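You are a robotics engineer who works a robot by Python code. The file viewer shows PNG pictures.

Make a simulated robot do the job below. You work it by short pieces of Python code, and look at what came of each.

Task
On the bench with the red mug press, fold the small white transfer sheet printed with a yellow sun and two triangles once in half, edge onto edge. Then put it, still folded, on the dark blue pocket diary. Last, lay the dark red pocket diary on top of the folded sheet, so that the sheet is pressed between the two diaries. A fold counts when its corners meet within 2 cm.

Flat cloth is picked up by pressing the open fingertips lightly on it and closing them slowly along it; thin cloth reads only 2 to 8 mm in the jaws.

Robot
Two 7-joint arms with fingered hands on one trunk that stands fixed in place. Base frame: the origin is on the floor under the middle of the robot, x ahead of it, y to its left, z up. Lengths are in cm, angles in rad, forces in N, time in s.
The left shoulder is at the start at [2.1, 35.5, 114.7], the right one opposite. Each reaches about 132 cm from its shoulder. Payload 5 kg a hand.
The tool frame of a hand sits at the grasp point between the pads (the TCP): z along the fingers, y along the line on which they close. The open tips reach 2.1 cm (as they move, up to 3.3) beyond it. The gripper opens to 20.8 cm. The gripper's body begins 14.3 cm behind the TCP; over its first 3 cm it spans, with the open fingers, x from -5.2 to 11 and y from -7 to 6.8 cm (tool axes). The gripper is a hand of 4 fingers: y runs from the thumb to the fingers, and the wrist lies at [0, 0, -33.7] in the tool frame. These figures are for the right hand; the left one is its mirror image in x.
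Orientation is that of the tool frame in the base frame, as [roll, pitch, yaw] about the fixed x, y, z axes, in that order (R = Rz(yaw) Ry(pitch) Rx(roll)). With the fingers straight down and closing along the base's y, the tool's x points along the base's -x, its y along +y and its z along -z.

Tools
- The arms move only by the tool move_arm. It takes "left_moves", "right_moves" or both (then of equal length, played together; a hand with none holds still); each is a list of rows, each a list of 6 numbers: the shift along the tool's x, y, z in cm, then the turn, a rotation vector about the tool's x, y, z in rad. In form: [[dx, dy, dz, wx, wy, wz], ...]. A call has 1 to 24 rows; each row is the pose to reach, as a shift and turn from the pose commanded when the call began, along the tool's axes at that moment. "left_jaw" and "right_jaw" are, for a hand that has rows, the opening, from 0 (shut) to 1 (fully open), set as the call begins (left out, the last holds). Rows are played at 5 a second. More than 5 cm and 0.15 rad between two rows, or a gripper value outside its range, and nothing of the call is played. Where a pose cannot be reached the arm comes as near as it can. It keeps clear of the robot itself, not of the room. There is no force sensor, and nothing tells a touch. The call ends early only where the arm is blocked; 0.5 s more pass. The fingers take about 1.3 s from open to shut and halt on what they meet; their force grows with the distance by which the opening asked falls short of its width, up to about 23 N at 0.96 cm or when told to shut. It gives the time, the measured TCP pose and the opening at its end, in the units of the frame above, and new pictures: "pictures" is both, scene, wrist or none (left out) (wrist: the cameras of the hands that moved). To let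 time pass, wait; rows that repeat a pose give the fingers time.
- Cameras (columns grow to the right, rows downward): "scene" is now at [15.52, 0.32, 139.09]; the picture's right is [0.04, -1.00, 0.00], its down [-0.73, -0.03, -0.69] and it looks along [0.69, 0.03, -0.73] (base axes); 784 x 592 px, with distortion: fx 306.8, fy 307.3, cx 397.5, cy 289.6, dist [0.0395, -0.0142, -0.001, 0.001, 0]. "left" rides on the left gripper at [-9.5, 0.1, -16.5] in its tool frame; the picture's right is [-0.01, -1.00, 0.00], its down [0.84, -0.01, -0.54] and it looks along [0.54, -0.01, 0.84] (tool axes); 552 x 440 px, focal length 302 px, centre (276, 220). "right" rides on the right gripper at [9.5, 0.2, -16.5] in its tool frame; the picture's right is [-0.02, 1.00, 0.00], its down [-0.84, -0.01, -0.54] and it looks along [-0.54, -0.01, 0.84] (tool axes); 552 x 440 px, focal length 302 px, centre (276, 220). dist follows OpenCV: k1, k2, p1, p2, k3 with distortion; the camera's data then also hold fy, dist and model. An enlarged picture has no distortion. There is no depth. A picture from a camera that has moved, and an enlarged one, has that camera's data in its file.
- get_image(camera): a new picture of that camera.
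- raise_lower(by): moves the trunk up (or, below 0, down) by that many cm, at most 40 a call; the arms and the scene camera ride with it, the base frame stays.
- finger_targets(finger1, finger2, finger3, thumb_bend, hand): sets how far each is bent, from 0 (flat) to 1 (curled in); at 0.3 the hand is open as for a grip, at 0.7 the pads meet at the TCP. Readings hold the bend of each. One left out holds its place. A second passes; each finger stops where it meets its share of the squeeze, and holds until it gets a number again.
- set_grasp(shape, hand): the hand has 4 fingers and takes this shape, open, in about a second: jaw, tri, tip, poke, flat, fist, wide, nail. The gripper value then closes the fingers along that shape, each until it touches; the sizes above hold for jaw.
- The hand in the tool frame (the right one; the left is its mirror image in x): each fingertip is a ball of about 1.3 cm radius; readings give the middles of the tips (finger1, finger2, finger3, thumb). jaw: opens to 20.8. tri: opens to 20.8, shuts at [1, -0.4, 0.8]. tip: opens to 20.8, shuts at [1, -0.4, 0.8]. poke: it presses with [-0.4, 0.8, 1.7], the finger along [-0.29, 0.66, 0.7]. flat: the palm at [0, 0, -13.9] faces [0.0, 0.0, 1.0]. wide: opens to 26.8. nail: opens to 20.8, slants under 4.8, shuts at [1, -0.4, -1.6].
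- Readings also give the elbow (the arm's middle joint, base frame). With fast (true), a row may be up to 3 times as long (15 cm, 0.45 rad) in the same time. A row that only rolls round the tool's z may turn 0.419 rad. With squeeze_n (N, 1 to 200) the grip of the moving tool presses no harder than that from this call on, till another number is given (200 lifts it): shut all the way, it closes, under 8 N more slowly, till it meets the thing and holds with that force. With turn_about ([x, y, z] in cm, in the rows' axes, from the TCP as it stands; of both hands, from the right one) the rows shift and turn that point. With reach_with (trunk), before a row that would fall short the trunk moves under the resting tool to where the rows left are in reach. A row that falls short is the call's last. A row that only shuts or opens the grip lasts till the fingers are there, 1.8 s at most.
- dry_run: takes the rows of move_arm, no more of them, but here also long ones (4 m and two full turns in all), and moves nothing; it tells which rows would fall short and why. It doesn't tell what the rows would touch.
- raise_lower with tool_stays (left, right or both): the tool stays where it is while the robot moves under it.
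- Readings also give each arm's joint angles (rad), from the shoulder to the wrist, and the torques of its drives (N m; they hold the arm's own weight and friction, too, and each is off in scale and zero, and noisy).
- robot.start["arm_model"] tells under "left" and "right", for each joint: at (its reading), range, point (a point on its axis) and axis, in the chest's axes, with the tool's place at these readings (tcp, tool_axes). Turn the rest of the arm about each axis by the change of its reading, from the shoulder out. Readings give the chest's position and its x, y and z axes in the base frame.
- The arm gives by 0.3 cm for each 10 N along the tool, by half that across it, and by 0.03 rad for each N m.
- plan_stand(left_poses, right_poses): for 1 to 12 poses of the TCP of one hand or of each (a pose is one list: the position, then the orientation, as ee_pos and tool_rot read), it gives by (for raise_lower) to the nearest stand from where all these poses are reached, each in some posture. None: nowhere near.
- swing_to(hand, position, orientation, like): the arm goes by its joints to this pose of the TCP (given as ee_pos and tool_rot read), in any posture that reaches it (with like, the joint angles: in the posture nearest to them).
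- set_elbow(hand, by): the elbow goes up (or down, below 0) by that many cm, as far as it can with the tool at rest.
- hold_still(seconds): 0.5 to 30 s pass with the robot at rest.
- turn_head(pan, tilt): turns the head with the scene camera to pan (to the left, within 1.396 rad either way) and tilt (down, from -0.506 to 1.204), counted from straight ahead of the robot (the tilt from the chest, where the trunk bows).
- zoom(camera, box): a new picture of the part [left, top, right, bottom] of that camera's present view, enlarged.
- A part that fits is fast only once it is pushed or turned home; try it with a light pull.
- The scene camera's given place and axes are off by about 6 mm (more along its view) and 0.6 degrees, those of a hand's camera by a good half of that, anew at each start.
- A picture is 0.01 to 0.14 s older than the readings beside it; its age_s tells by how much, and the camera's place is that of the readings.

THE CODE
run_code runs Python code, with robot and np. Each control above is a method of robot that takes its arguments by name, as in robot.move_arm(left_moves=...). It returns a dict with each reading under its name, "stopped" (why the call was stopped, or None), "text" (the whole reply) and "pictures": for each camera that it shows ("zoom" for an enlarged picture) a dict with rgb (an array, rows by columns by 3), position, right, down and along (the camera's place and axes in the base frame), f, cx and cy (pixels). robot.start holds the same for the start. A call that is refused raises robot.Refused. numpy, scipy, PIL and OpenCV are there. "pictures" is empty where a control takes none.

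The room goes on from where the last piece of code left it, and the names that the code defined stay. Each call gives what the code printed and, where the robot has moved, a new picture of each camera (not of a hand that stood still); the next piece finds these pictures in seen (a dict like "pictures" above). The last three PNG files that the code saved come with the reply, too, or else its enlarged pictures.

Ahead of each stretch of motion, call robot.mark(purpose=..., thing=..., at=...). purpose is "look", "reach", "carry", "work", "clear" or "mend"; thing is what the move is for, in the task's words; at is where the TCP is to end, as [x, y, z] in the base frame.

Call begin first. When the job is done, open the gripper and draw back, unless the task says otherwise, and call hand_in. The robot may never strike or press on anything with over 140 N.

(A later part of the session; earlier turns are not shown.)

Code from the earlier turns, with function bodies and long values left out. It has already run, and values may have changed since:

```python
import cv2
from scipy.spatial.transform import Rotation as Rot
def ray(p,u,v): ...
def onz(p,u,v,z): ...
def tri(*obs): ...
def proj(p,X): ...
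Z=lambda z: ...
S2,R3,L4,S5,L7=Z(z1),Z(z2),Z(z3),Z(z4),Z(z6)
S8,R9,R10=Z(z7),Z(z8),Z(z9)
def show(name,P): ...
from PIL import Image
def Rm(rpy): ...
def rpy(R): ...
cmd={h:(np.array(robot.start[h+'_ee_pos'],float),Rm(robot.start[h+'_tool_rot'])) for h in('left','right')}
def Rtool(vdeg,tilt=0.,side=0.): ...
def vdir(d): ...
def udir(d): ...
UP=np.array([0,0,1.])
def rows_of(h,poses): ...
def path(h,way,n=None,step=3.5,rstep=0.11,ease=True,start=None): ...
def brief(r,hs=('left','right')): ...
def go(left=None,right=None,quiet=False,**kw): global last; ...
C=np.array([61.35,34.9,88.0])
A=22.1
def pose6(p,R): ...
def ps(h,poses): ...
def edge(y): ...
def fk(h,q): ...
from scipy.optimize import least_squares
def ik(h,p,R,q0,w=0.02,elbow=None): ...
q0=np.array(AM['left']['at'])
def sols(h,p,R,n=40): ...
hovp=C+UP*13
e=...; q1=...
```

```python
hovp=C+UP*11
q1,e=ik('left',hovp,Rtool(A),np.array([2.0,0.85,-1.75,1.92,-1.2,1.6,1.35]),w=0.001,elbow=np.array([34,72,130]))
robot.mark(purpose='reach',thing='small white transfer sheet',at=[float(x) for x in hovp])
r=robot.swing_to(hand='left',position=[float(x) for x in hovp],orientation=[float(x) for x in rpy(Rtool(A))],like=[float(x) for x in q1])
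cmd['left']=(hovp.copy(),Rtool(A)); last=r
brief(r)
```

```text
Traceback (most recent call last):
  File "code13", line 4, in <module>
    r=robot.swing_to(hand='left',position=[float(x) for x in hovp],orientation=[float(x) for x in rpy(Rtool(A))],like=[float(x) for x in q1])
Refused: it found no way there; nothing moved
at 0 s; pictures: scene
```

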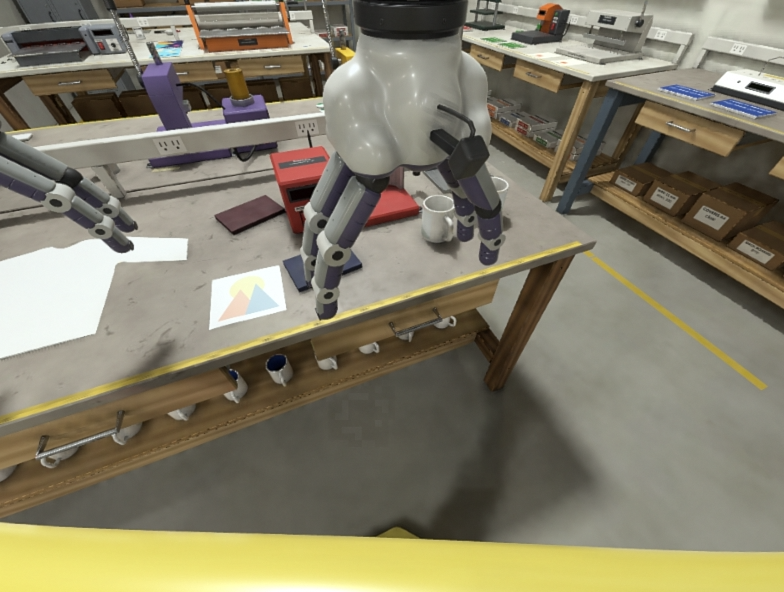

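```python
tips0=np.array(robot.start['left_fingertips'])
def swing_eval(qa,qb,n=21):
    Ps=[];lt=[];tilt=[]
    for s in np.linspace(0,1,n):
        P,Q,pts,_=fk('left',qa+(qb-qa)*s); Ps.append(P); lt.append((P+tips0@Q.T)[:,2].min()); tilt.append(np.degrees(np.arccos(-Q[2,2])))
    Ps=np.array(Ps); d=Ps[-1]-Ps[0]; t=np.clip((Ps-Ps[0])@d/(d@d),0,1)
    return dict(sink=round(min(Ps[0,2],Ps[-1,2])-Ps[:,2].min(),2),tipsink=round(min(lt[0],lt[-1])-min(lt),2),low=round(min(lt),1),dev=round(np.linalg.norm(Ps-Ps[0]-np.outer(t,d),axis=1).max(),1),tilt=round(max(tilt)))
cands=[]
for du,dv,hz,side in [(0,0,11,0),(0,0,11,15),(0,0,11,25),(-8,0,11,0),(-8,0,11,15),(-8,0,11,25),(-15,0,12,0),(-15,0,12,15),(-15,-3,12,20),(-20,-5,13,15)]:
    for ez in (112,122):
        p=C+udir(A)*du+vdir(A)*dv+UP*hz; R=Rtool(A,0,side)
        q,e=ik('left',p,R,np.array([1.6,0.85,-1.35,1.92,-1.2,1.6,1.35]),w=0.001,elbow=np.array([30,76,ez]))
        cands.append((p,R,q)); print(len(cands)-1,(du,dv,hz,side,ez),q,round(e,2),{k:float(v) for k,v in swing_eval(q0,q).items()})
```

```text
code14:5: RuntimeWarning: invalid value encountered in arccos
  P,Q,pts,_=fk('left',qa+(qb-qa)*s); Ps.append(P); lt.append((P+tips0@Q.T)[:,2].min()); tilt.append(np.degrees(np.arccos(-Q[2,2])))
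Traceback (most recent call last):
  File "code14", line 13, in <module>
    cands.append((p,R,q)); print(len(cands)-1,(du,dv,hz,side,ez),q,round(e,2),{k:float(v) for k,v in swing_eval(q0,q).items()})
                                                                                                     ~~~~~~~~~~^^^^^^
  File "code14", line 7, in swing_eval
    return dict(sink=round(min(Ps[0,2],Ps[-1,2])-Ps[:,2].min(),2),tipsink=round(min(lt[0],lt[-1])-min(lt),2),low=round(min(lt),1),dev=round(np.linalg.norm(Ps-Ps[0]-np.outer(t,d),axis=1).max(),1),tilt=round(max(tilt)))
                                                                                                                                                                                                        ~~~~~^^^^^^^^^^^
ValueError: cannot convert float NaN to integer
at 0 s; pictures: none, as the robot has not moved
```

```python
def swing_eval(qa,qb,n=21):
    Ps=[];lt=[];tilt=[]
    for s in np.linspace(0,1,n):
        P,Q,pts,_=fk('left',qa+(qb-qa)*s); Ps.append(P); lt.append((P+tips0@Q.T)[:,2].min()); tilt.append(np.degrees(np.arccos(np.clip(-Q[2,2],-1,1))))
    Ps=np.array(Ps); d=Ps[-1]-Ps[0]; t=np.clip((Ps-Ps[0])@d/(d@d),0,1)
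    return dict(sink=round(min(Ps[0,2],Ps[-1,2])-Ps[:,2].min(),2),tipsink=round(min(lt[0],lt[-1])-min(lt),2),low=round(min(lt),1),dev=round(np.linalg.norm(Ps-Ps[0]-np.outer(t,d),axis=1).max(),1),tilt=round(max(tilt)))
cands=[]
for du,dv,hz,side in [(0,0,11,0),(0,0,11,15),(0,0,11,25),(-8,0,11,0),(-8,0,11,15),(-8,0,11,25),(-15,0,12,0),(-15,0,12,15),(-15,-3,12,20),(-20,-5,13,15)]:
    for ez in (112,122):
        p=C+udir(A)*du+vdir(A)*dv+UP*hz; R=Rtool(A,0,side)
        q,e=ik('left',p,R,np.array([1.6,0.85,-1.35,1.92,-1.2,1.6,1.35]),w=0.001,elbow=np.array([30,76,ez]))
        cands.append((p,R,q)); print(len(cands)-1,(du,dv,hz,side,ez),q,round(e,2),{k:float(v) for k,v in swing_eval(q0,q).items()})
```

```text
0 (0, 0, 11, 0, 112) [ 1.56  0.86 -1.17  1.93 -1.44  1.94  1.48] 0.01 {'sink': 4.84, 'tipsink': 6.6, 'low': 91.6, 'dev': 13.3, 'tilt': 19.0}
1 (0, 0, 11, 0, 122) [ 1.83  0.9  -1.53  1.93 -1.33  1.74  1.44] 0.0 {'sink': 4.49, 'tipsink': 6.23, 'low': 91.9, 'dev': 12.4, 'tilt': 23.0}
2 (0, 0, 11, 15, 112) [ 1.43  1.01 -1.03  2.01 -1.41  1.73  1.4 ] 0.0 {'sink': 2.76, 'tipsink': 3.47, 'low': 94.0, 'dev': 11.1, 'tilt': 22.0}
3 (0, 0, 11, 15, 122) [ 1.82  1.07 -1.51  2.01 -1.29  1.51  1.35] 0.0 {'sink': 2.51, 'tipsink': 3.75, 'low': 93.7, 'dev': 10.6, 'tilt': 26.0}
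4 (0, 0, 11, 25, 112) [ 1.29  1.11 -0.9   2.05 -1.38  1.57  1.33] 0.0 {'sink': 1.77, 'tipsink': 2.86, 'low': 94.2, 'dev': 9.9, 'tilt': 26.0}
5 (0, 0, 11, 25, 122) [ 1.82  1.19 -1.54  2.05 -1.24  1.34  1.27] 0.01 {'sink': 1.6, 'tipsink': 3.23, 'low': 93.8, 'dev': 9.7, 'tilt': 30.0}
6 (-8, 0, 11, 0, 112) [ 1.51  1.01 -1.11  2.   -1.43  1.96  1.39] 0.0 {'sink': 3.62, 'tipsink': 4.98, 'low': 93.2, 'dev': 12.8, 'tilt': 15.0}
7 (-8, 0, 11, 0, 122) [ 1.82  1.05 -1.49  2.   -1.34  1.79  1.36] 0.0 {'sink': 3.71, 'tipsink': 5.06, 'low': 93.1, 'dev': 12.3, 'tilt': 19.0}
8 (-8, 0, 11, 15, 112) [ 1.24  1.12 -0.78  2.04 -1.4   1.81  1.31] 0.0 {'sink': 1.62, 'tipsink': 2.11, 'low': 95.3, 'dev': 10.5, 'tilt': 18.0}
9 (-8, 0, 11, 15, 122) [ 1.77  1.22 -1.44  2.04 -1.28  1.57  1.25] 0.01 {'sink': 1.77, 'tipsink': 2.72, 'low': 94.7, 'dev': 10.5, 'tilt': 22.0}
10 (-8, 0, 11, 25, 112) [ 1.02  1.18 -0.57  2.07 -1.36  1.68  1.23] 0.01 {'sink': 0.73, 'tipsink': 1.53, 'low': 95.5, 'dev': 8.9, 'tilt': 25.0}
11 (-8, 0, 11, 25, 122) [ 1.76  1.33 -1.46  2.07 -1.21  1.41  1.15] 0.01 {'sink': 0.93, 'tipsink': 2.23, 'low': 94.8, 'dev': 9.6, 'tilt': 28.0}
12 (-15, 0, 12, 0, 112) [ 1.53  1.15 -1.11  2.02 -1.39  1.96  1.29] 0.0 {'sink': 2.93, 'tipsink': 3.95, 'low': 95.2, 'dev': 12.7, 'tilt': 13.0}
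13 (-15, 0, 12, 0, 122) [ 1.76  1.18 -1.38  2.02 -1.34  1.86  1.27] 0.0 {'sink': 3.2, 'tipsink': 4.27, 'low': 94.9, 'dev': 12.7, 'tilt': 15.0}
14 (-15, 0, 12, 15, 112) [ 1.01  1.15 -0.47  2.04 -1.4   1.93  1.22] 0.01 {'sink': 0.88, 'tipsink': 1.26, 'low': 97.2, 'dev': 10.0, 'tilt': 16.0}
15 (-15, 0, 12, 15, 122) [ 1.6   1.33 -1.21  2.04 -1.27  1.67  1.16] 0.01 {'sink': 1.16, 'tipsink': 1.86, 'low': 96.6, 'dev': 10.6, 'tilt': 19.0}
16 (-15, -3, 12, 20, 112) [ 0.81  1.17 -0.25  2.12 -1.36  1.9   1.24] 0.01 {'sink': 0.36, 'tipsink': 0.8, 'low': 97.4, 'dev': 8.3, 'tilt': 20.0}
17 (-15, -3, 12, 20, 122) [ 1.36  1.4  -0.95  2.12 -1.24  1.62  1.16] 0.01 {'sink': 0.34, 'tipsink': 0.99, 'low': 97.2, 'dev': 9.0, 'tilt': 21.0}
18 (-20, -5, 13, 15, 112) [ 0.8   1.25 -0.21  2.15 -1.32  1.96  1.22] 0.01 {'sink': 0.13, 'tipsink': 0.33, 'low': 99.1, 'dev': 8.3, 'tilt': 15.0}
19 (-20, -5, 13, 15, 122) [ 0.99  1.38 -0.49  2.15 -1.26  1.81  1.18] 0.01 {'sink': 0.08, 'tipsink': 0.32, 'low': 99.1, 'dev': 8.4, 'tilt': 15.0}
at 0 s; pictures: none, as the robot has not moved
```

```python
for i in (9,15,17):
    p,R,q=cands[i]
    robot.mark(purpose='reach',thing='small white transfer sheet',at=[float(x) for x in p])
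    try:
        r=robot.swing_to(hand='left',position=[float(x) for x in p],orientation=[float(x) for x in rpy(R)],like=[float(x) for x in q])
        cmd['left']=(p.copy(),R); last=r; print('took',i); brief(r); break
    except robot.Refused as e: print(i,e)
```

```text
took 9
t 8.2 stopped None
left pos [58.37 42.2  98.97] err [ 0.03 -0.11 -0.03] rerr [-1.  0.  2.] open 20.78 bend [0.3, 0.3, 0.3, 0.3]
  tips [[-2.92, 11.66, 0.83], [2.88, 11.68, 0.84], [2.95, -11.75, 0.78], [-2.87, -11.7, 0.74]] 
  tips base [[46.58, 40.25, 97.42], [48.66, 35.05, 98.91], [70.41, 43.77, 98.97], [68.25, 48.97, 97.51]]
  q [1.723, 1.218, -1.382, 2.042, -1.285, 1.59, 1.251] tq [44.34, -7.6, 29.1, -1.8, 0.13, -0.79, -0.11] elbow [22.73, 82.15, 118.66]
right pos [ 46.74   0.03 111.24] err [ 0.03 -0.02 -0.01] rerr [-0. -0.  1.] open 20.8 bend [0.3, 0.3, 0.3, 0.3]
  tips [[2.87, 11.56, 0.98], [-2.85, 11.61, 0.83], [-2.85, -11.64, 0.85], [2.91, -11.67, 0.77]] 
  tips base [[39.11, 9.18, 110.29], [44.24, 11.72, 110.44], [54.38, -9.2, 110.36], [49.21, -11.74, 110.44]]
  q [2.424, 0.267, -1.847, 1.861, -0.778, 1.372, 2.512] tq [42.92, 7.79, 12.1, -26.56, 0.2, 0.18, -0.03] elbow [35.88, -45.35, 151.85]
at 8 s; pictures: scene, left
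```

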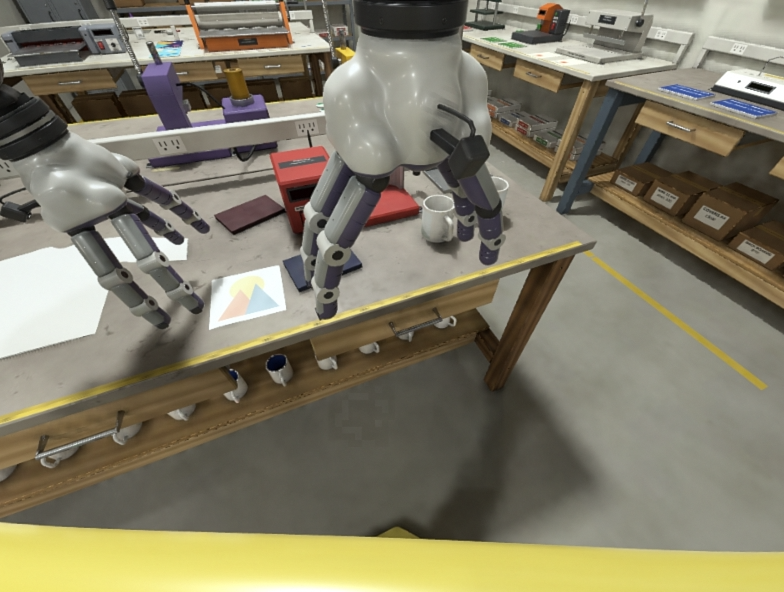

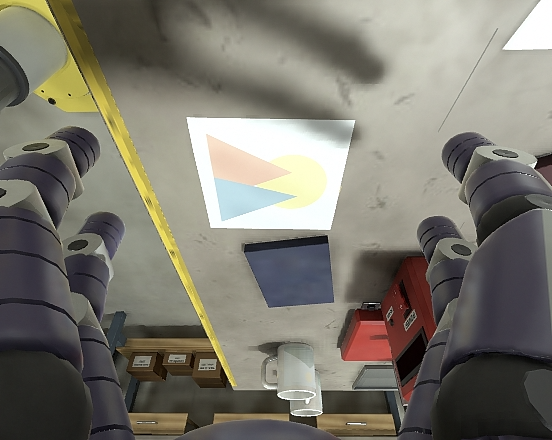

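```python
Lh=seen['left']
za=Z(robot.zoom(camera='left', box=[175,95,365,245]))
zb=Z(robot.zoom(camera='left', box=[230,220,350,316]))
for z in (za,zb): print({a:b for a,b in z.items() if a!='rgb'})
```

```text
{'position': array([ 53.3 ,  54.66, 112.57]), 'right': array([ 0.92,  0.39, -0.01]), 'down': array([ 0.27, -0.62,  0.74]), 'along': array([ 0.28, -0.68, -0.68]), 'f': 876.7, 'cx': 293.4, 'cy': 365.3, 'age_s': 0.025}
{'position': array([ 53.3 ,  54.66, 112.57]), 'right': array([ 0.92,  0.39, -0.01]), 'down': array([ 0.27, -0.62,  0.74]), 'along': array([ 0.28, -0.68, -0.68]), 'f': 1383.0, 'cx': 211.8, 'cy': 0.0, 'age_s': 0.025}
at 8 s; pictures: 125_zoom.png, 126_zoom.png
```

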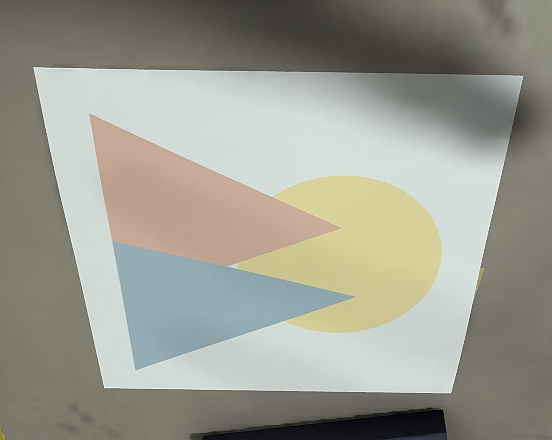

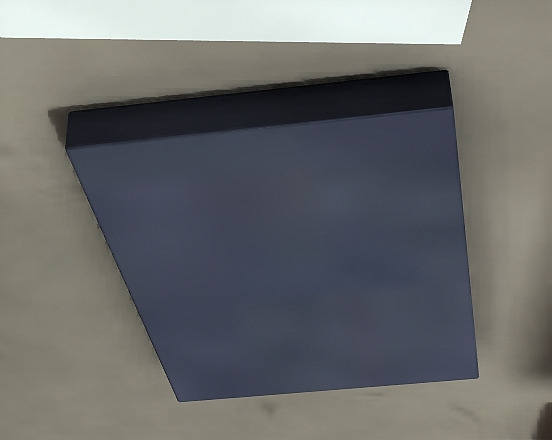

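```python
OBS=[]
def add(cam,p,d):
    for k,uv in d.items(): OBS.append((cam,p,k,np.array(uv,float)))
add('left',za,dict(NL=(34,67),FL=(523,76),FR=(451,394),NR=(105,388),ra=(341,228),ba=(356,297),rc=(90,114),bc=(135,370)))
add('left',zb,dict(bNL=(66,149),bFL=(453,106),bFR=(479,377),bNR=(178,402),bNL0=(70,112),bFL0=(448,71)))
add('left',L4,dict(FL=(242,45),NL=(137,384),ra=(329,194),ba=(408,183),rc=(175,359)))
add('left',L7,dict(NL=(72,346),rc=(160,291)))
add('scene',S5,dict(FL=(146,199),FR=(580,101),NR=(626,392),NL=(127,522),ra=(327,258),ba=(426,218),rc=(180,470),bc=(584,369),bFL=(601,72),bNL=(703,254),bNL0=(710,280),bFL0=(605,97)))
add('right',R9,dict(NR=(220,63),FR=(117,391),ba=(306,311),ra=(404,298),bc=(246,102),bNL=(100,184),bFL=(97,415),bNL0=(95,158)))
add('right',R3,dict(bFR=(116,213),bNR=(97,122)))
add('scene',S2,dict(bNR=(649,314)))
OBS=[o for o in OBS if not(o[0]=='scene' and o[2]=='bFL0')]+[]
CAMS=['scene','left','right']; CE={c:np.zeros(6) for c in CAMS}
def fix(p,cam,e=None):
    e=CE[cam] if e is None else e
    M=np.array([p['right'],p['down'],p['along']]).T
    M2=M@Rot.from_rotvec(e[3:]).as_matrix()
    q=dict(p); q['position']=np.array(p['position'])+M@e[:3]; q['right'],q['down'],q['along']=M2.T; return q
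def bundle():
    names=sorted({o[2] for o in OBS})
    X0=[onz(*[(o[1],*o[3]) for o in OBS if o[2]==n][0],88.3) for n in names]
    def res(x):
        e={c:x[6*i:6*i+6] for i,c in enumerate(CAMS)}; X=dict(zip(names,x[18:].reshape(-1,3)))
        out=[(proj(fix(p,c,e[c]),X[k])-uv)/p['f']/0.0012 for c,p,k,uv in OBS]
        for c in CAMS:
            s=1 if c=='scene' else .55
            out.append(e[c]/(s*np.array([.35,.35,.5,.006,.006,.006])))
        zc=np.array([X[k][2] for k in('NL','FL','FR','NR')]); out.append((zc-zc.mean())/0.08)
        zc=np.array([X[k][2] for k in('bNL','bFL','bFR','bNR')]); out.append((zc-zc.mean())/0.02)
        out.append((X['bFL0']-X['bFL'])[:2]/0.02); out.append((X['bNL0']-X['bNL'])[:2]/0.02)
        return np.concatenate(out)
    s=least_squares(res,np.r_[np.zeros(18),np.ravel(X0)])
    sd=np.sqrt(np.diag(np.linalg.inv(s.jac.T@s.jac)))
    for i,c in enumerate(CAMS): CE[c]=s.x[6*i:6*i+6]; print(c,CE[c][:3],np.degrees(CE[c][3:]))
    X=dict(zip(names,s.x[18:].reshape(-1,3)))
    for i,n in enumerate(names): print(n,X[n],sd[18+3*i:21+3*i])
    print('rms',np.sqrt(np.mean(s.fun**2))); return X
X=bundle()
show('sheet',[X[k] for k in('FL','FR','NR','NL')]); show('blue',[X[k] for k in('bFL','bFR','bNR','bNL')])
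```

```text
scene [0.2  0.05 0.43] [-0.04  0.45  0.3 ]
left [0.29 0.18 0.2 ] [-0.08  0.06  0.06]
right [ 0.07 -0.08 -0.21] [-0.04  0.08 -0.21]
FL [65.47 44.44 87.84] [0.07 0.06 0.22]
FR [71.08 30.54 87.86] [0.11 0.1  0.21]
NL [51.58 38.85 87.86] [0.06 0.08 0.21]
NR [57.21 24.98 87.83] [0.08 0.11 0.21]
bFL [71.31 29.47 89.15] [0.1  0.1  0.21]
bFL0 [71.31 29.47 87.91] [0.1  0.1  0.22]
bFR [80.11 16.1  89.14] [0.15 0.14 0.21]
bNL [62.17 23.46 89.15] [0.09 0.11 0.21]
bNL0 [62.17 23.47 87.88] [0.09 0.11 0.21]
bNR [70.99 10.11 89.15] [0.13 0.15 0.21]
ba [64.77 34.14 87.94] [0.08 0.09 0.21]
bc [58.1  26.63 87.85] [0.08 0.1  0.21]
ra [62.83 36.92 87.87] [0.07 0.08 0.21]
rc [53.53 38.01 87.97] [0.06 0.08 0.22]
rms 0.41774340563163026
sheet [[65.47, 44.44], [71.08, 30.54], [57.21, 24.98], [51.58, 38.85]] sides [14.99, 14.94, 14.97, 14.98] c [61.34 34.7  87.85] ang [-68.0, -158.1, 112.1, 21.9]
blue [[71.31, 29.47], [80.11, 16.1], [70.99, 10.11], [62.17, 23.46]] sides [16.01, 10.92, 16.0, 10.94] c [71.14 19.79 89.15] ang [-56.6, -146.7, 123.4, 33.3]
at 8 s; pictures: none, as the robot has not moved
```

```python
C=np.array([61.34,34.70,87.85]); A=21.95; ZB=87.8
tgt=C+UP*4.0
p1=path('left',[(C+UP*7.5-udir(A)*1.5,Rtool(A,0,3)),(tgt,Rtool(A))],step=2.2)
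d=robot.dry_run(left_moves=rows_of('left',p1)); print(len(p1),d['text'])
if 'every row' in d['text']:
    robot.mark(purpose='reach',thing='small white transfer sheet',at=[float(x) for x in tgt])
    r=go(left=p1,left_jaw=0.245)
```

```text
7 every row is in reach
left fingertips at the last pose, as now bent (base frame): [[49.4, 33.0, 91.1], [51.6, 27.6, 91.1], [73.3, 36.4, 91.1], [71.1, 41.8, 91.1]]
t 10.1 stopped None
left pos [61.51 34.64 91.87] err [ 0.17 -0.06  0.02] rerr [-2.  3. -6.] open 9.65 bend [0.54, 0.54, 0.54, 0.49]
  tips [[-2.87, 5.46, 0.9], [2.91, 5.53, 0.96], [2.86, -5.48, 0.88], [-2.92, -6.74, 0.91]] 
  tips base [[55.37, 35.22, 90.97], [57.5, 29.85, 90.93], [67.66, 34.07, 90.99], [66.64, 39.89, 90.94]]
  q [1.712, 0.92, -1.508, 1.972, -1.422, 1.691, 1.452] tq [57.06, -6.5, 29.94, -1.03, -0.24, 0.46, 0.01] elbow [35.61, 73.58, 118.94]
at 10 s; pictures: scene, left
```

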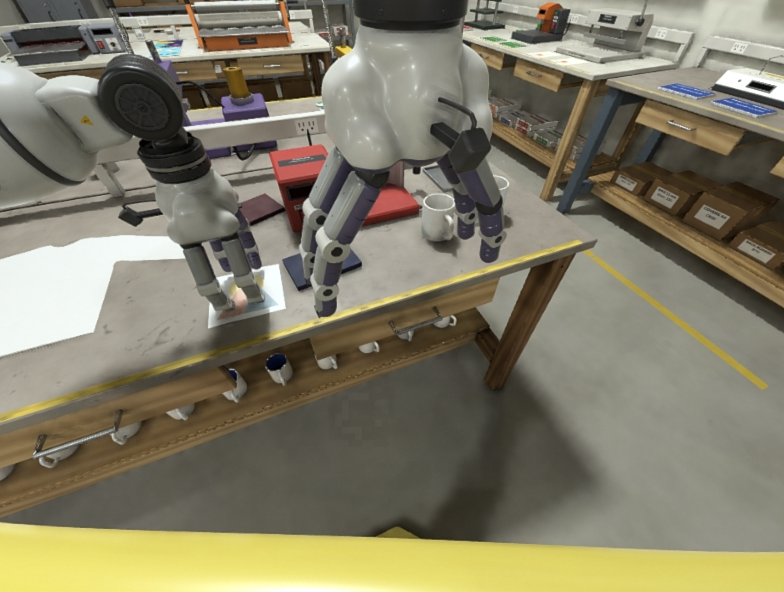

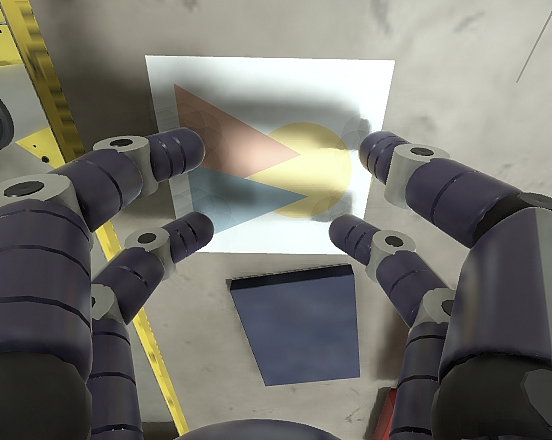

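```python
g=robot.get_image(camera='left'); print(g['text']); print([k for k in g.keys()])
print(open('now.json').read()[:1500])
```

```text
taken
['stopped', 'text', 'taken', 'pictures']
{"scene": "pics/129_scene", "right": "pics/129_right", "left": "pics/129_left"}
at 11 s; pictures: none, as the robot has not moved
```

```python
def save(p,name): Image.fromarray(np.asarray(p['rgb']).astype(np.uint8)).save(name)
save(g['pictures']['left'],'a.png')
d=robot.dry_run(left_moves=[[0,0,0,0,0,0]]); print(d['text']); print(d.keys())
```

```text
every row is in reach
left fingertips at the last pose, as now bent (base frame): [[56.6, 35.9, 91.0], [58.8, 30.6, 91.0], [66.0, 33.5, 91.0], [64.3, 39.0, 91.0]]
dict_keys(['stopped', 'text', 'every row is in reach', 'left fingertips at the last pose, as now bent (base frame)', 'pictures'])
at 11 s; pictures: scene, left, a.png
```

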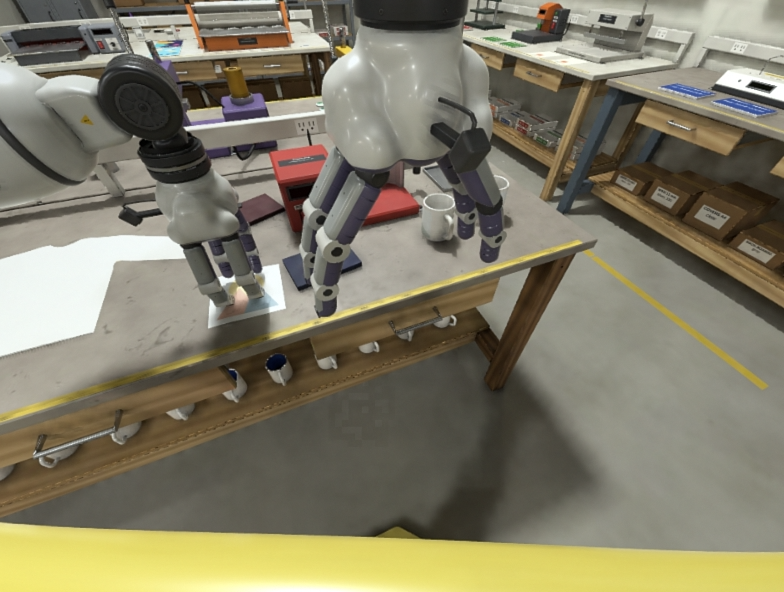

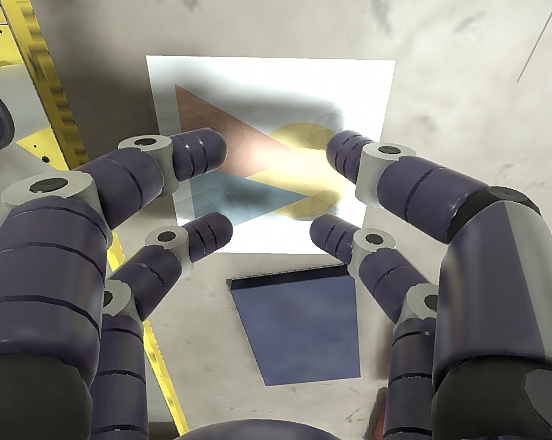

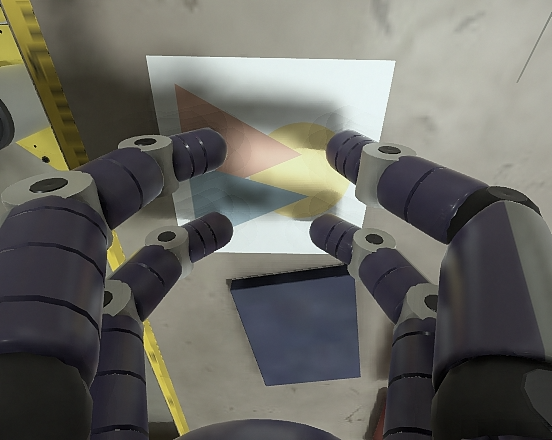

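```python
zc_=Z(robot.zoom(camera='left', box=[135,45,405,260]))
zd_=Z(robot.zoom(camera='left', box=[205,115,365,265]))
for z in (zc_,zd_): print({a:b for a,b in z.items() if a!='rgb'})
for k in('NL','FL','FR','NR','ra','rc'): print(k,proj(fix(zc_,'left'),X[k]))
T=np.array([[56.6, 35.9, 91.0], [58.8, 30.6, 91.0], [66.0, 33.5, 91.0], [64.3, 39.0, 91.0]])
im=np.ascontiguousarray(zd_['rgb']).copy()
for t in T:
    for pp,col in((zd_,(255,0,0)),(fix(zd_,'left'),(0,255,0))):
        c=proj(pp,t); rad=1.3*pp['f']/((t-pp['position'])@pp['along'])
        cv2.circle(im,(int(round(c[0])),int(round(c[1]))),int(rad),col,1)
Image.fromarray(im).resize((1104,880)).save('a.png'); Image.fromarray(zc_['rgb']).resize((1104,880)).save('b.png')
```

```text
{'position': array([ 57.84,  43.43, 108.31]), 'right': array([ 0.92,  0.39, -0.  ]), 'down': array([ 0.33, -0.77,  0.54]), 'along': array([ 0.21, -0.5 , -0.84]), 'f': 616.9, 'cx': 288.3, 'cy': 358.0, 'age_s': 0.028}
{'position': array([ 57.84,  43.43, 108.31]), 'right': array([ 0.92,  0.39, -0.  ]), 'down': array([ 0.33, -0.77,  0.54]), 'along': array([ 0.21, -0.5 , -0.84]), 'f': 885.1, 'cx': 249.6, 'cy': 308.0, 'age_s': 0.028}
NL [21.09 22.4 ]
FL [533.48  33.05]
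FR [451.36 430.52]
NR [ 98.8  424.01]
ra [341.19 225.62]
rc [79.88 80.12]
at 11 s; pictures: a.png, b.png
```

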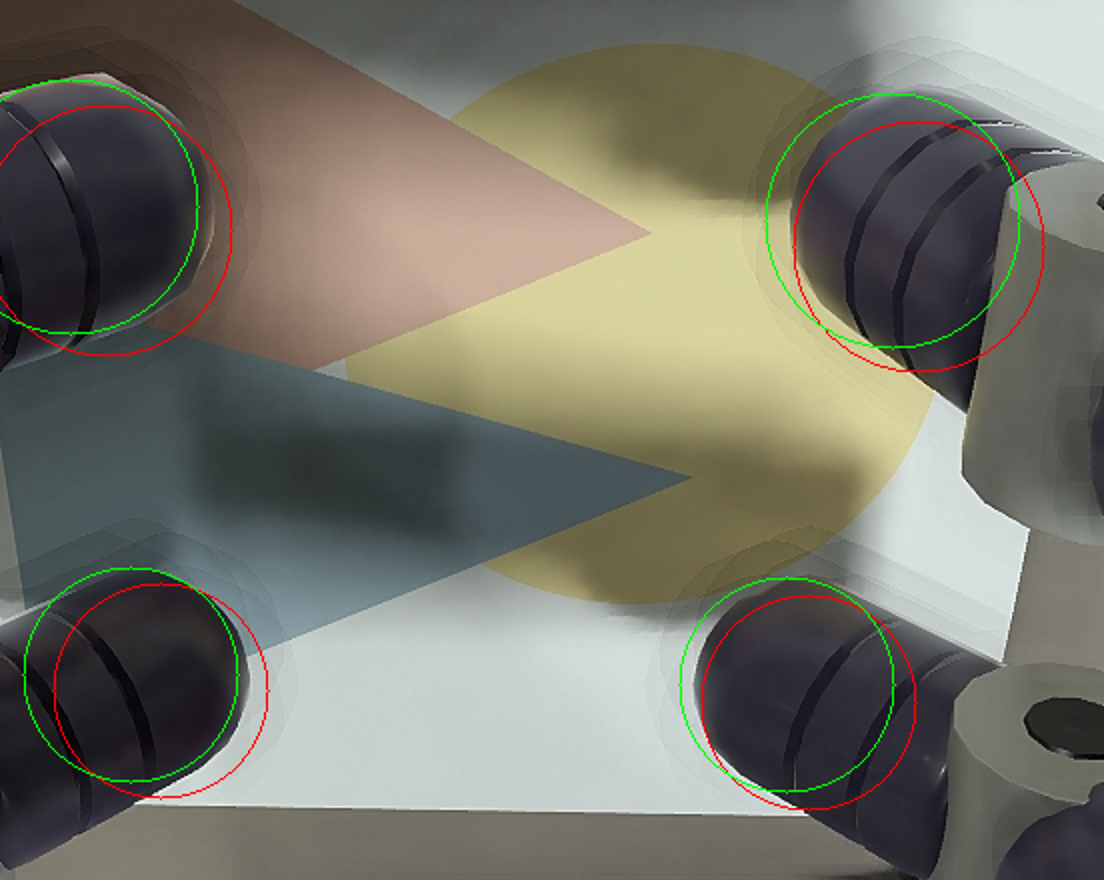

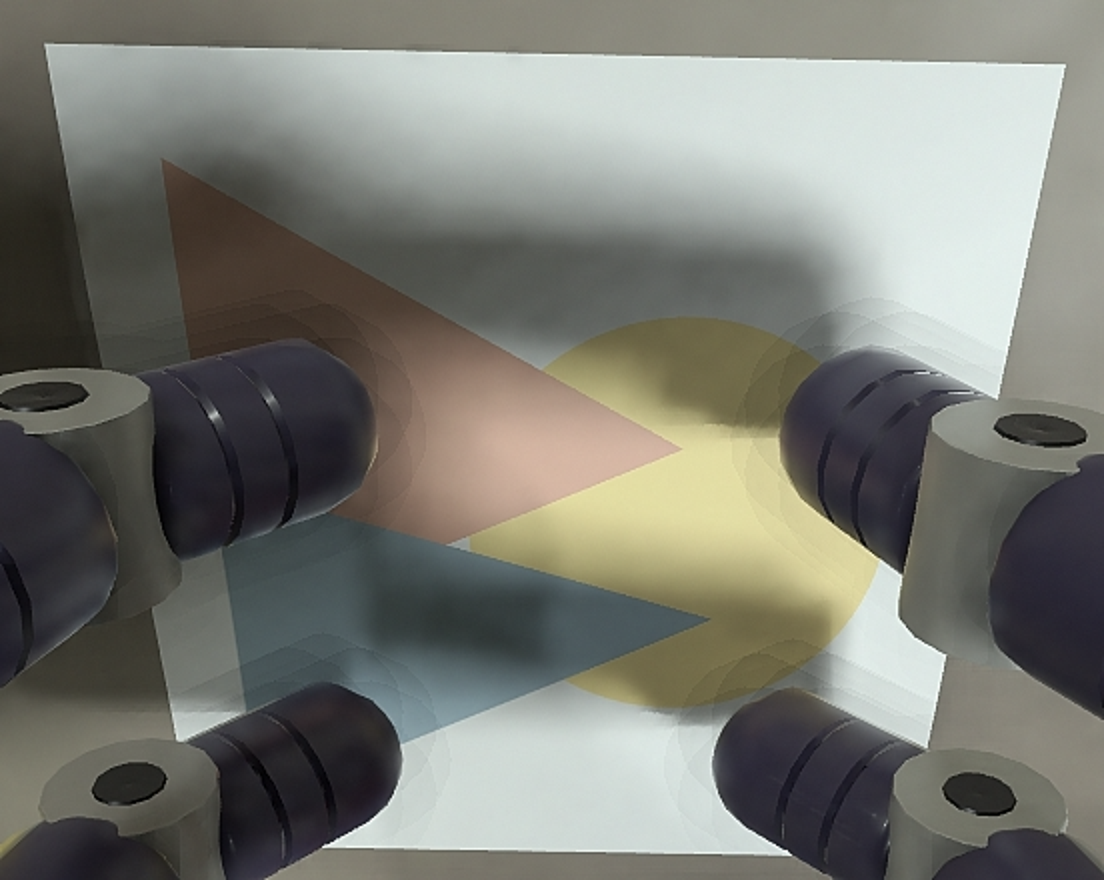

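```python
add('left',zc_,dict(NL=(22.3,21.5),FL=(532.3,32.2),ra=(341,224.5),rc=(80.7,78.7),ba=(355,309.7)))
X=bundle()
show('sheet',[X[k] for k in('FL','FR','NR','NL')])
C=np.mean([X[k] for k in('FL','FR','NR','NL')],0)
tgt=np.array([C[0],C[1],90.25])-vdir(A)*0.2
robot.mark(purpose='reach',thing='small white transfer sheet',at=[float(x) for x in tgt])
r=go(left=path('left',[(tgt,Rtool(A))],n=3))
def tipsb(r,h='left'):
    return np.array(r[h+'_ee_pos'])+np.array(r[h+'_fingertips'])@Rm(r[h+'_tool_rot']).T
T=tipsb(r); print('u,v,z of tips',np.c_[(T-C)@udir(A),(T-C)@vdir(A),T[:,2]-1.3])
```

```text
scene [0.21 0.03 0.36] [-0.01  0.45  0.31]
left [0.31 0.32 0.09] [0.02 0.01 0.04]
right [ 0.07 -0.07 -0.26] [-0.07  0.08 -0.2 ]
FL [65.48 44.43 87.92] [0.04 0.03 0.09]
FR [71.07 30.53 87.96] [0.08 0.07 0.11]
NL [51.57 38.84 87.94] [0.05 0.05 0.09]
NR [57.19 24.95 87.93] [0.07 0.08 0.11]
bFL [71.3  29.46 89.24] [0.08 0.07 0.11]
bFL0 [71.3  29.46 88.01] [0.08 0.07 0.13]
bFR [80.09 16.1  89.24] [0.11 0.11 0.12]
bNL [62.16 23.44 89.25] [0.07 0.07 0.11]
bNL0 [62.15 23.45 87.98] [0.07 0.07 0.12]
bNR [70.96 10.1  89.25] [0.11 0.11 0.12]
ba [64.76 34.13 88.03] [0.05 0.06 0.11]
bc [58.08 26.61 87.96] [0.07 0.07 0.11]
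ra [62.83 36.91 87.97] [0.05 0.05 0.1 ]
rc [53.52 38.   88.06] [0.05 0.05 0.1 ]
rms 0.441091849785255
sheet [[65.48, 44.43], [71.07, 30.53], [57.19, 24.95], [51.57, 38.84]] sides [14.99, 14.96, 14.98, 14.99] c [61.33 34.69 87.94] ang [-68.1, -158.1, 112.0, 21.9]
t 11.7 stopped None
left pos [61.22 34.63 90.38] err [0.08 0.02 0.13] rerr [-4.  1. -4.] open 5.04 bend [0.6, 0.6, 0.6, 0.6]
  tips [[-2.9, 3.74, 0.77], [2.88, 3.77, 0.91], [2.9, -3.81, 0.82], [-2.88, -3.82, 0.86]] 
  tips base [[56.66, 35.9, 89.62], [58.81, 30.54, 89.49], [65.84, 33.38, 89.55], [63.67, 38.74, 89.5]]
  q [1.693, 0.92, -1.515, 1.981, -1.44, 1.679, 1.456] tq [54.29, -5.71, 29.04, -1.13, -0.28, -0.01, 0.01] elbow [36.06, 74.12, 118.51]
u,v,z of tips [[-2.87 -3.87 88.32]
 [ 2.91 -3.88 88.19]
 [ 2.9   3.7  88.25]
 [-2.88  3.69 88.2 ]]
at 12 s; pictures: scene, left
```

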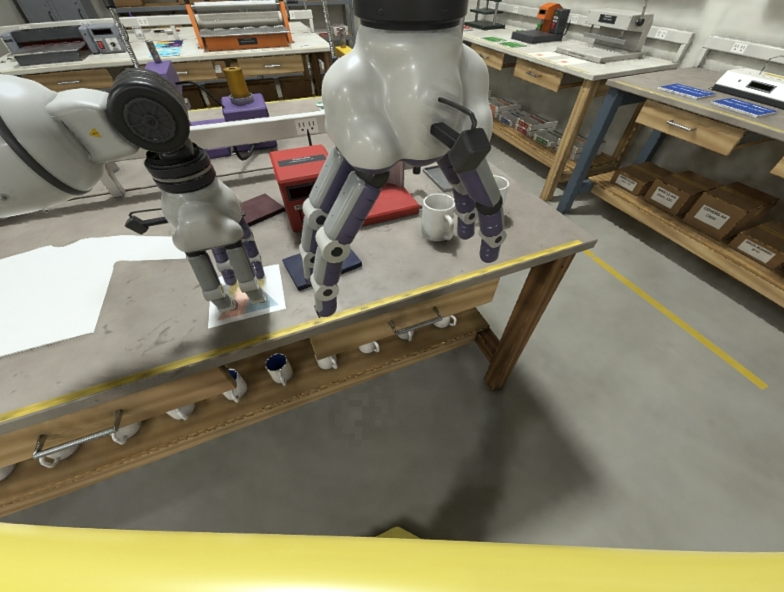

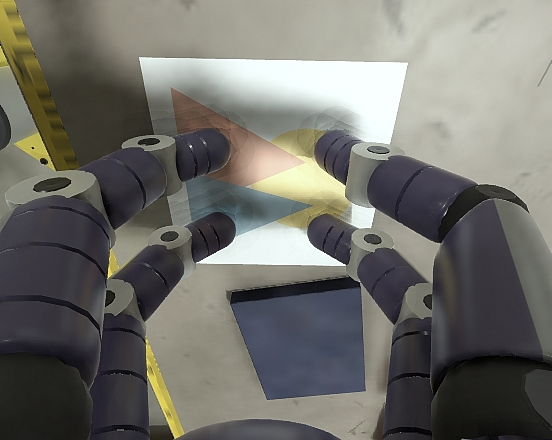

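```python
tgt=cmd['left'][0]+vdir(A)*0.09-UP*0.55
robot.mark(purpose='work',thing='small white transfer sheet',at=[float(x) for x in tgt])
r=go(left=path('left',[(tgt,Rtool(A))],n=3))
T=tipsb(r); print('u,v,z of tips',np.c_[(T-C)@udir(A),(T-C)@vdir(A),T[:,2]-1.3])
```

```text
t 12.8 stopped None
left pos [61.26 34.64 90.33] err [ 0.03 -0.    0.63] rerr [ 1.  3. -5.] open 5.16 bend [0.6, 0.6, 0.61, 0.6]
  tips [[-2.9, 3.74, 0.77], [2.89, 3.74, 0.79], [2.96, -3.71, 0.8], [-2.88, -3.82, 0.86]] 
  tips base [[56.7, 35.91, 89.55], [58.89, 30.55, 89.55], [65.82, 33.3, 89.54], [63.71, 38.75, 89.46]]
  q [1.691, 0.923, -1.515, 1.983, -1.445, 1.676, 1.456] tq [46.38, -5.97, 22.85, 0.47, -0.22, -0.1, -0.04] elbow [35.26, 74.02, 118.38]
u,v,z of tips [[-2.86 -3.83 88.25]
 [ 2.93 -3.81 88.25]
 [ 2.96  3.64 88.24]
 [-2.88  3.73 88.16]]
at 13 s; pictures: scene
```

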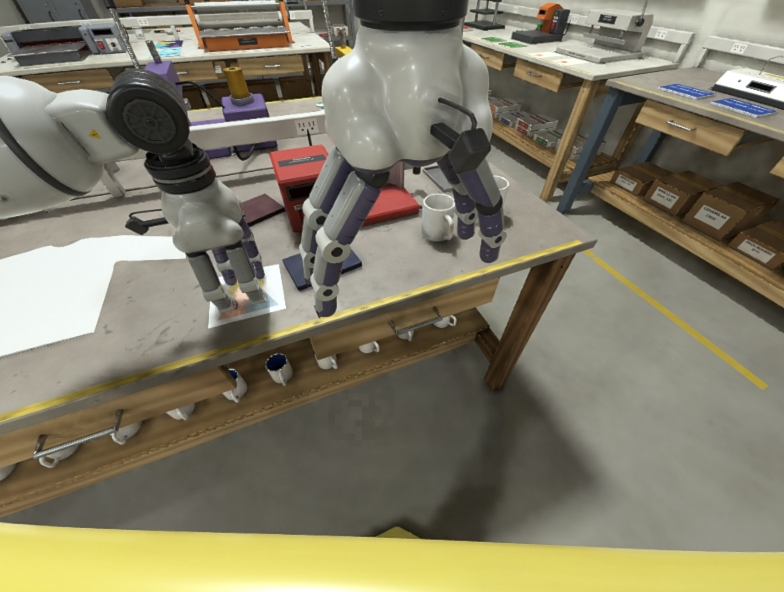

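```python
tgt=cmd['left'][0]+UP*0.38
robot.mark(purpose='work',thing='small white transfer sheet',at=[float(x) for x in tgt])
r=go(left=[(tgt,Rtool(A))]*3,left_jaw=0.15,squeeze_n=7.5)
T=tipsb(r); print('u,v,z of tips',np.c_[(T-C)@udir(A),(T-C)@vdir(A),T[:,2]-1.3])
zz=robot.zoom(camera='left', box=[120,40,430,290]); zz=robot.zoom(camera='scene', box=[185,240,315,340])
```

```text
t 13.9 stopped None
left pos [61.25 34.63 90.35] err [ 0.02 -0.01  0.27] rerr [ 1. -2. -4.] open 3.15 bend [0.65, 0.68, 0.67, 0.64]
  tips [[-2.88, 2.57, 0.66], [2.86, 1.96, 0.45], [2.96, -2.13, 0.52], [-2.97, -2.62, 0.67]] 
  tips base [[57.78, 36.33, 89.69], [60.51, 31.24, 89.89], [64.34, 32.69, 89.83], [62.56, 38.37, 89.69]]
  q [1.693, 0.92, -1.515, 1.981, -1.443, 1.681, 1.459] tq [52.22, -4.91, 27.43, -0.02, -0.16, 0.24, -0.05] elbow [35.96, 73.84, 118.41]
u,v,z of tips [[-2.85 -2.67 88.39]
 [ 2.89 -2.04 88.59]
 [ 2.97  2.05 88.53]
 [-2.96  2.52 88.39]]
at 14 s; pictures: scene, left, 140_zoom.png, 141_zoom.png
```

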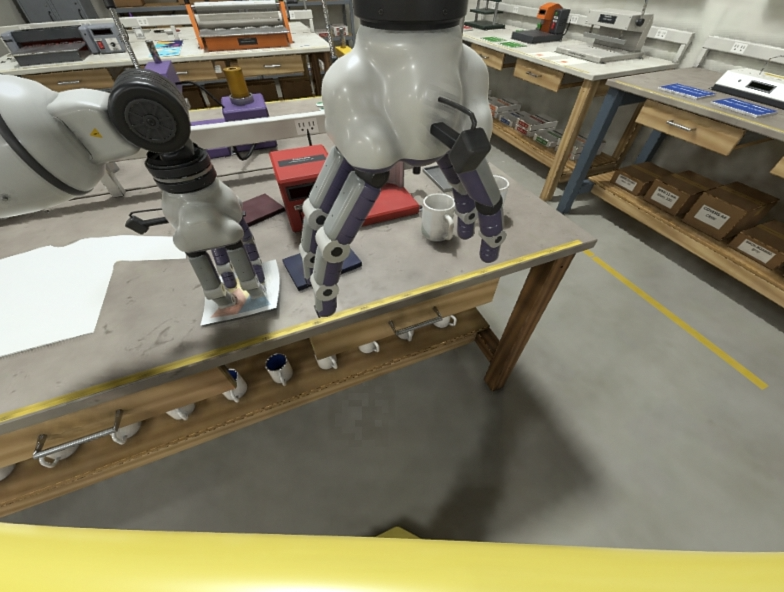

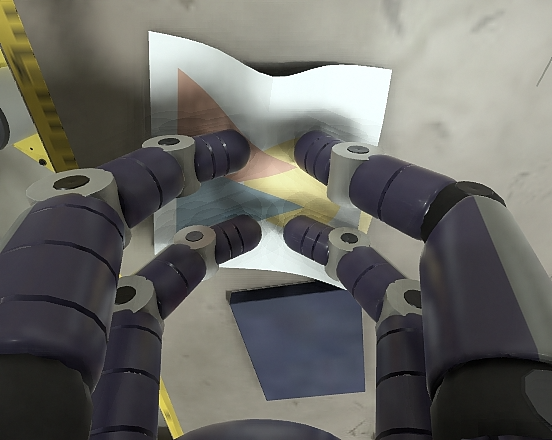

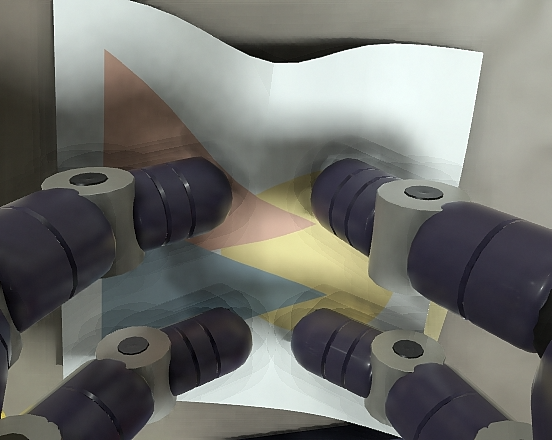

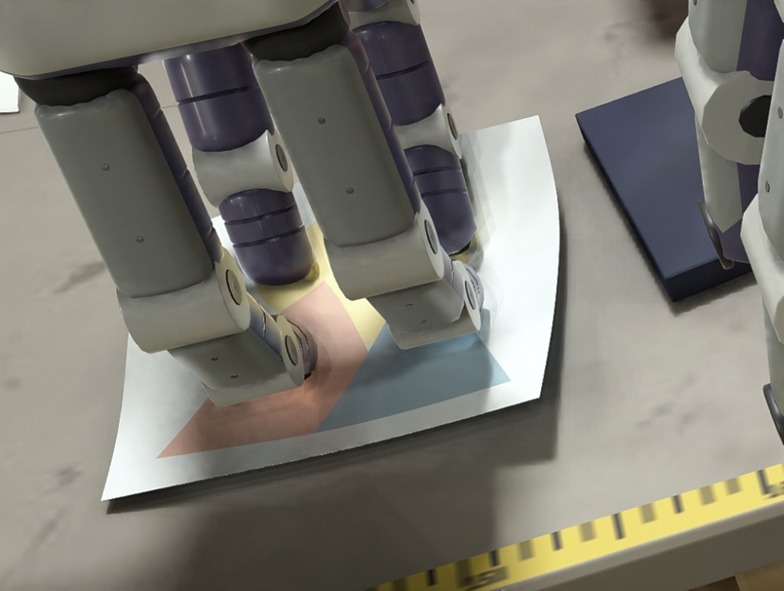

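```python
Sz=Z(zz); Lh=robot.get_image(camera='left')['pictures']['left']
zr=Z(robot.zoom(camera='right', box=[340,215,470,330]))
zl=Z(robot.zoom(camera='left', box=[130,10,410,150]))
zs=Z(robot.zoom(camera='scene', box=[195,255,290,330]))
def uvz(P): P=np.array(P); return np.array([(P-C)@udir(A),(P-C)@vdir(A),P[2]-87.94])
x,e=tri((fix(Lh,'left'),149,31),(fix(Sz,'scene'),102,499)); print('NL',uvz(x),e)
print('FL if on bench',uvz(onz(fix(Lh,'left'),391,69,88.0)))
print(robot.dry_run(left_moves=[[0,0,0,0,0,0]])['text'])
Image.fromarray(zr['rgb']).resize((1104,880)).save('a.png');Image.fromarray(zl['rgb']).resize((1104,880)).save('b.png');save(zs,'c.png')
```

```text
NL [-8.8  -6.46  0.47] [0.04, 0.04]
FL if on bench [-7.24  6.74  0.06]
every row is in reach
left fingertips at the last pose, as now bent (base frame): [[57.8, 36.4, 89.4], [60.3, 31.1, 89.4], [64.4, 32.8, 89.4], [62.6, 38.3, 89.3]]
at 14 s; pictures: scene, a.png, b.png, c.png
```

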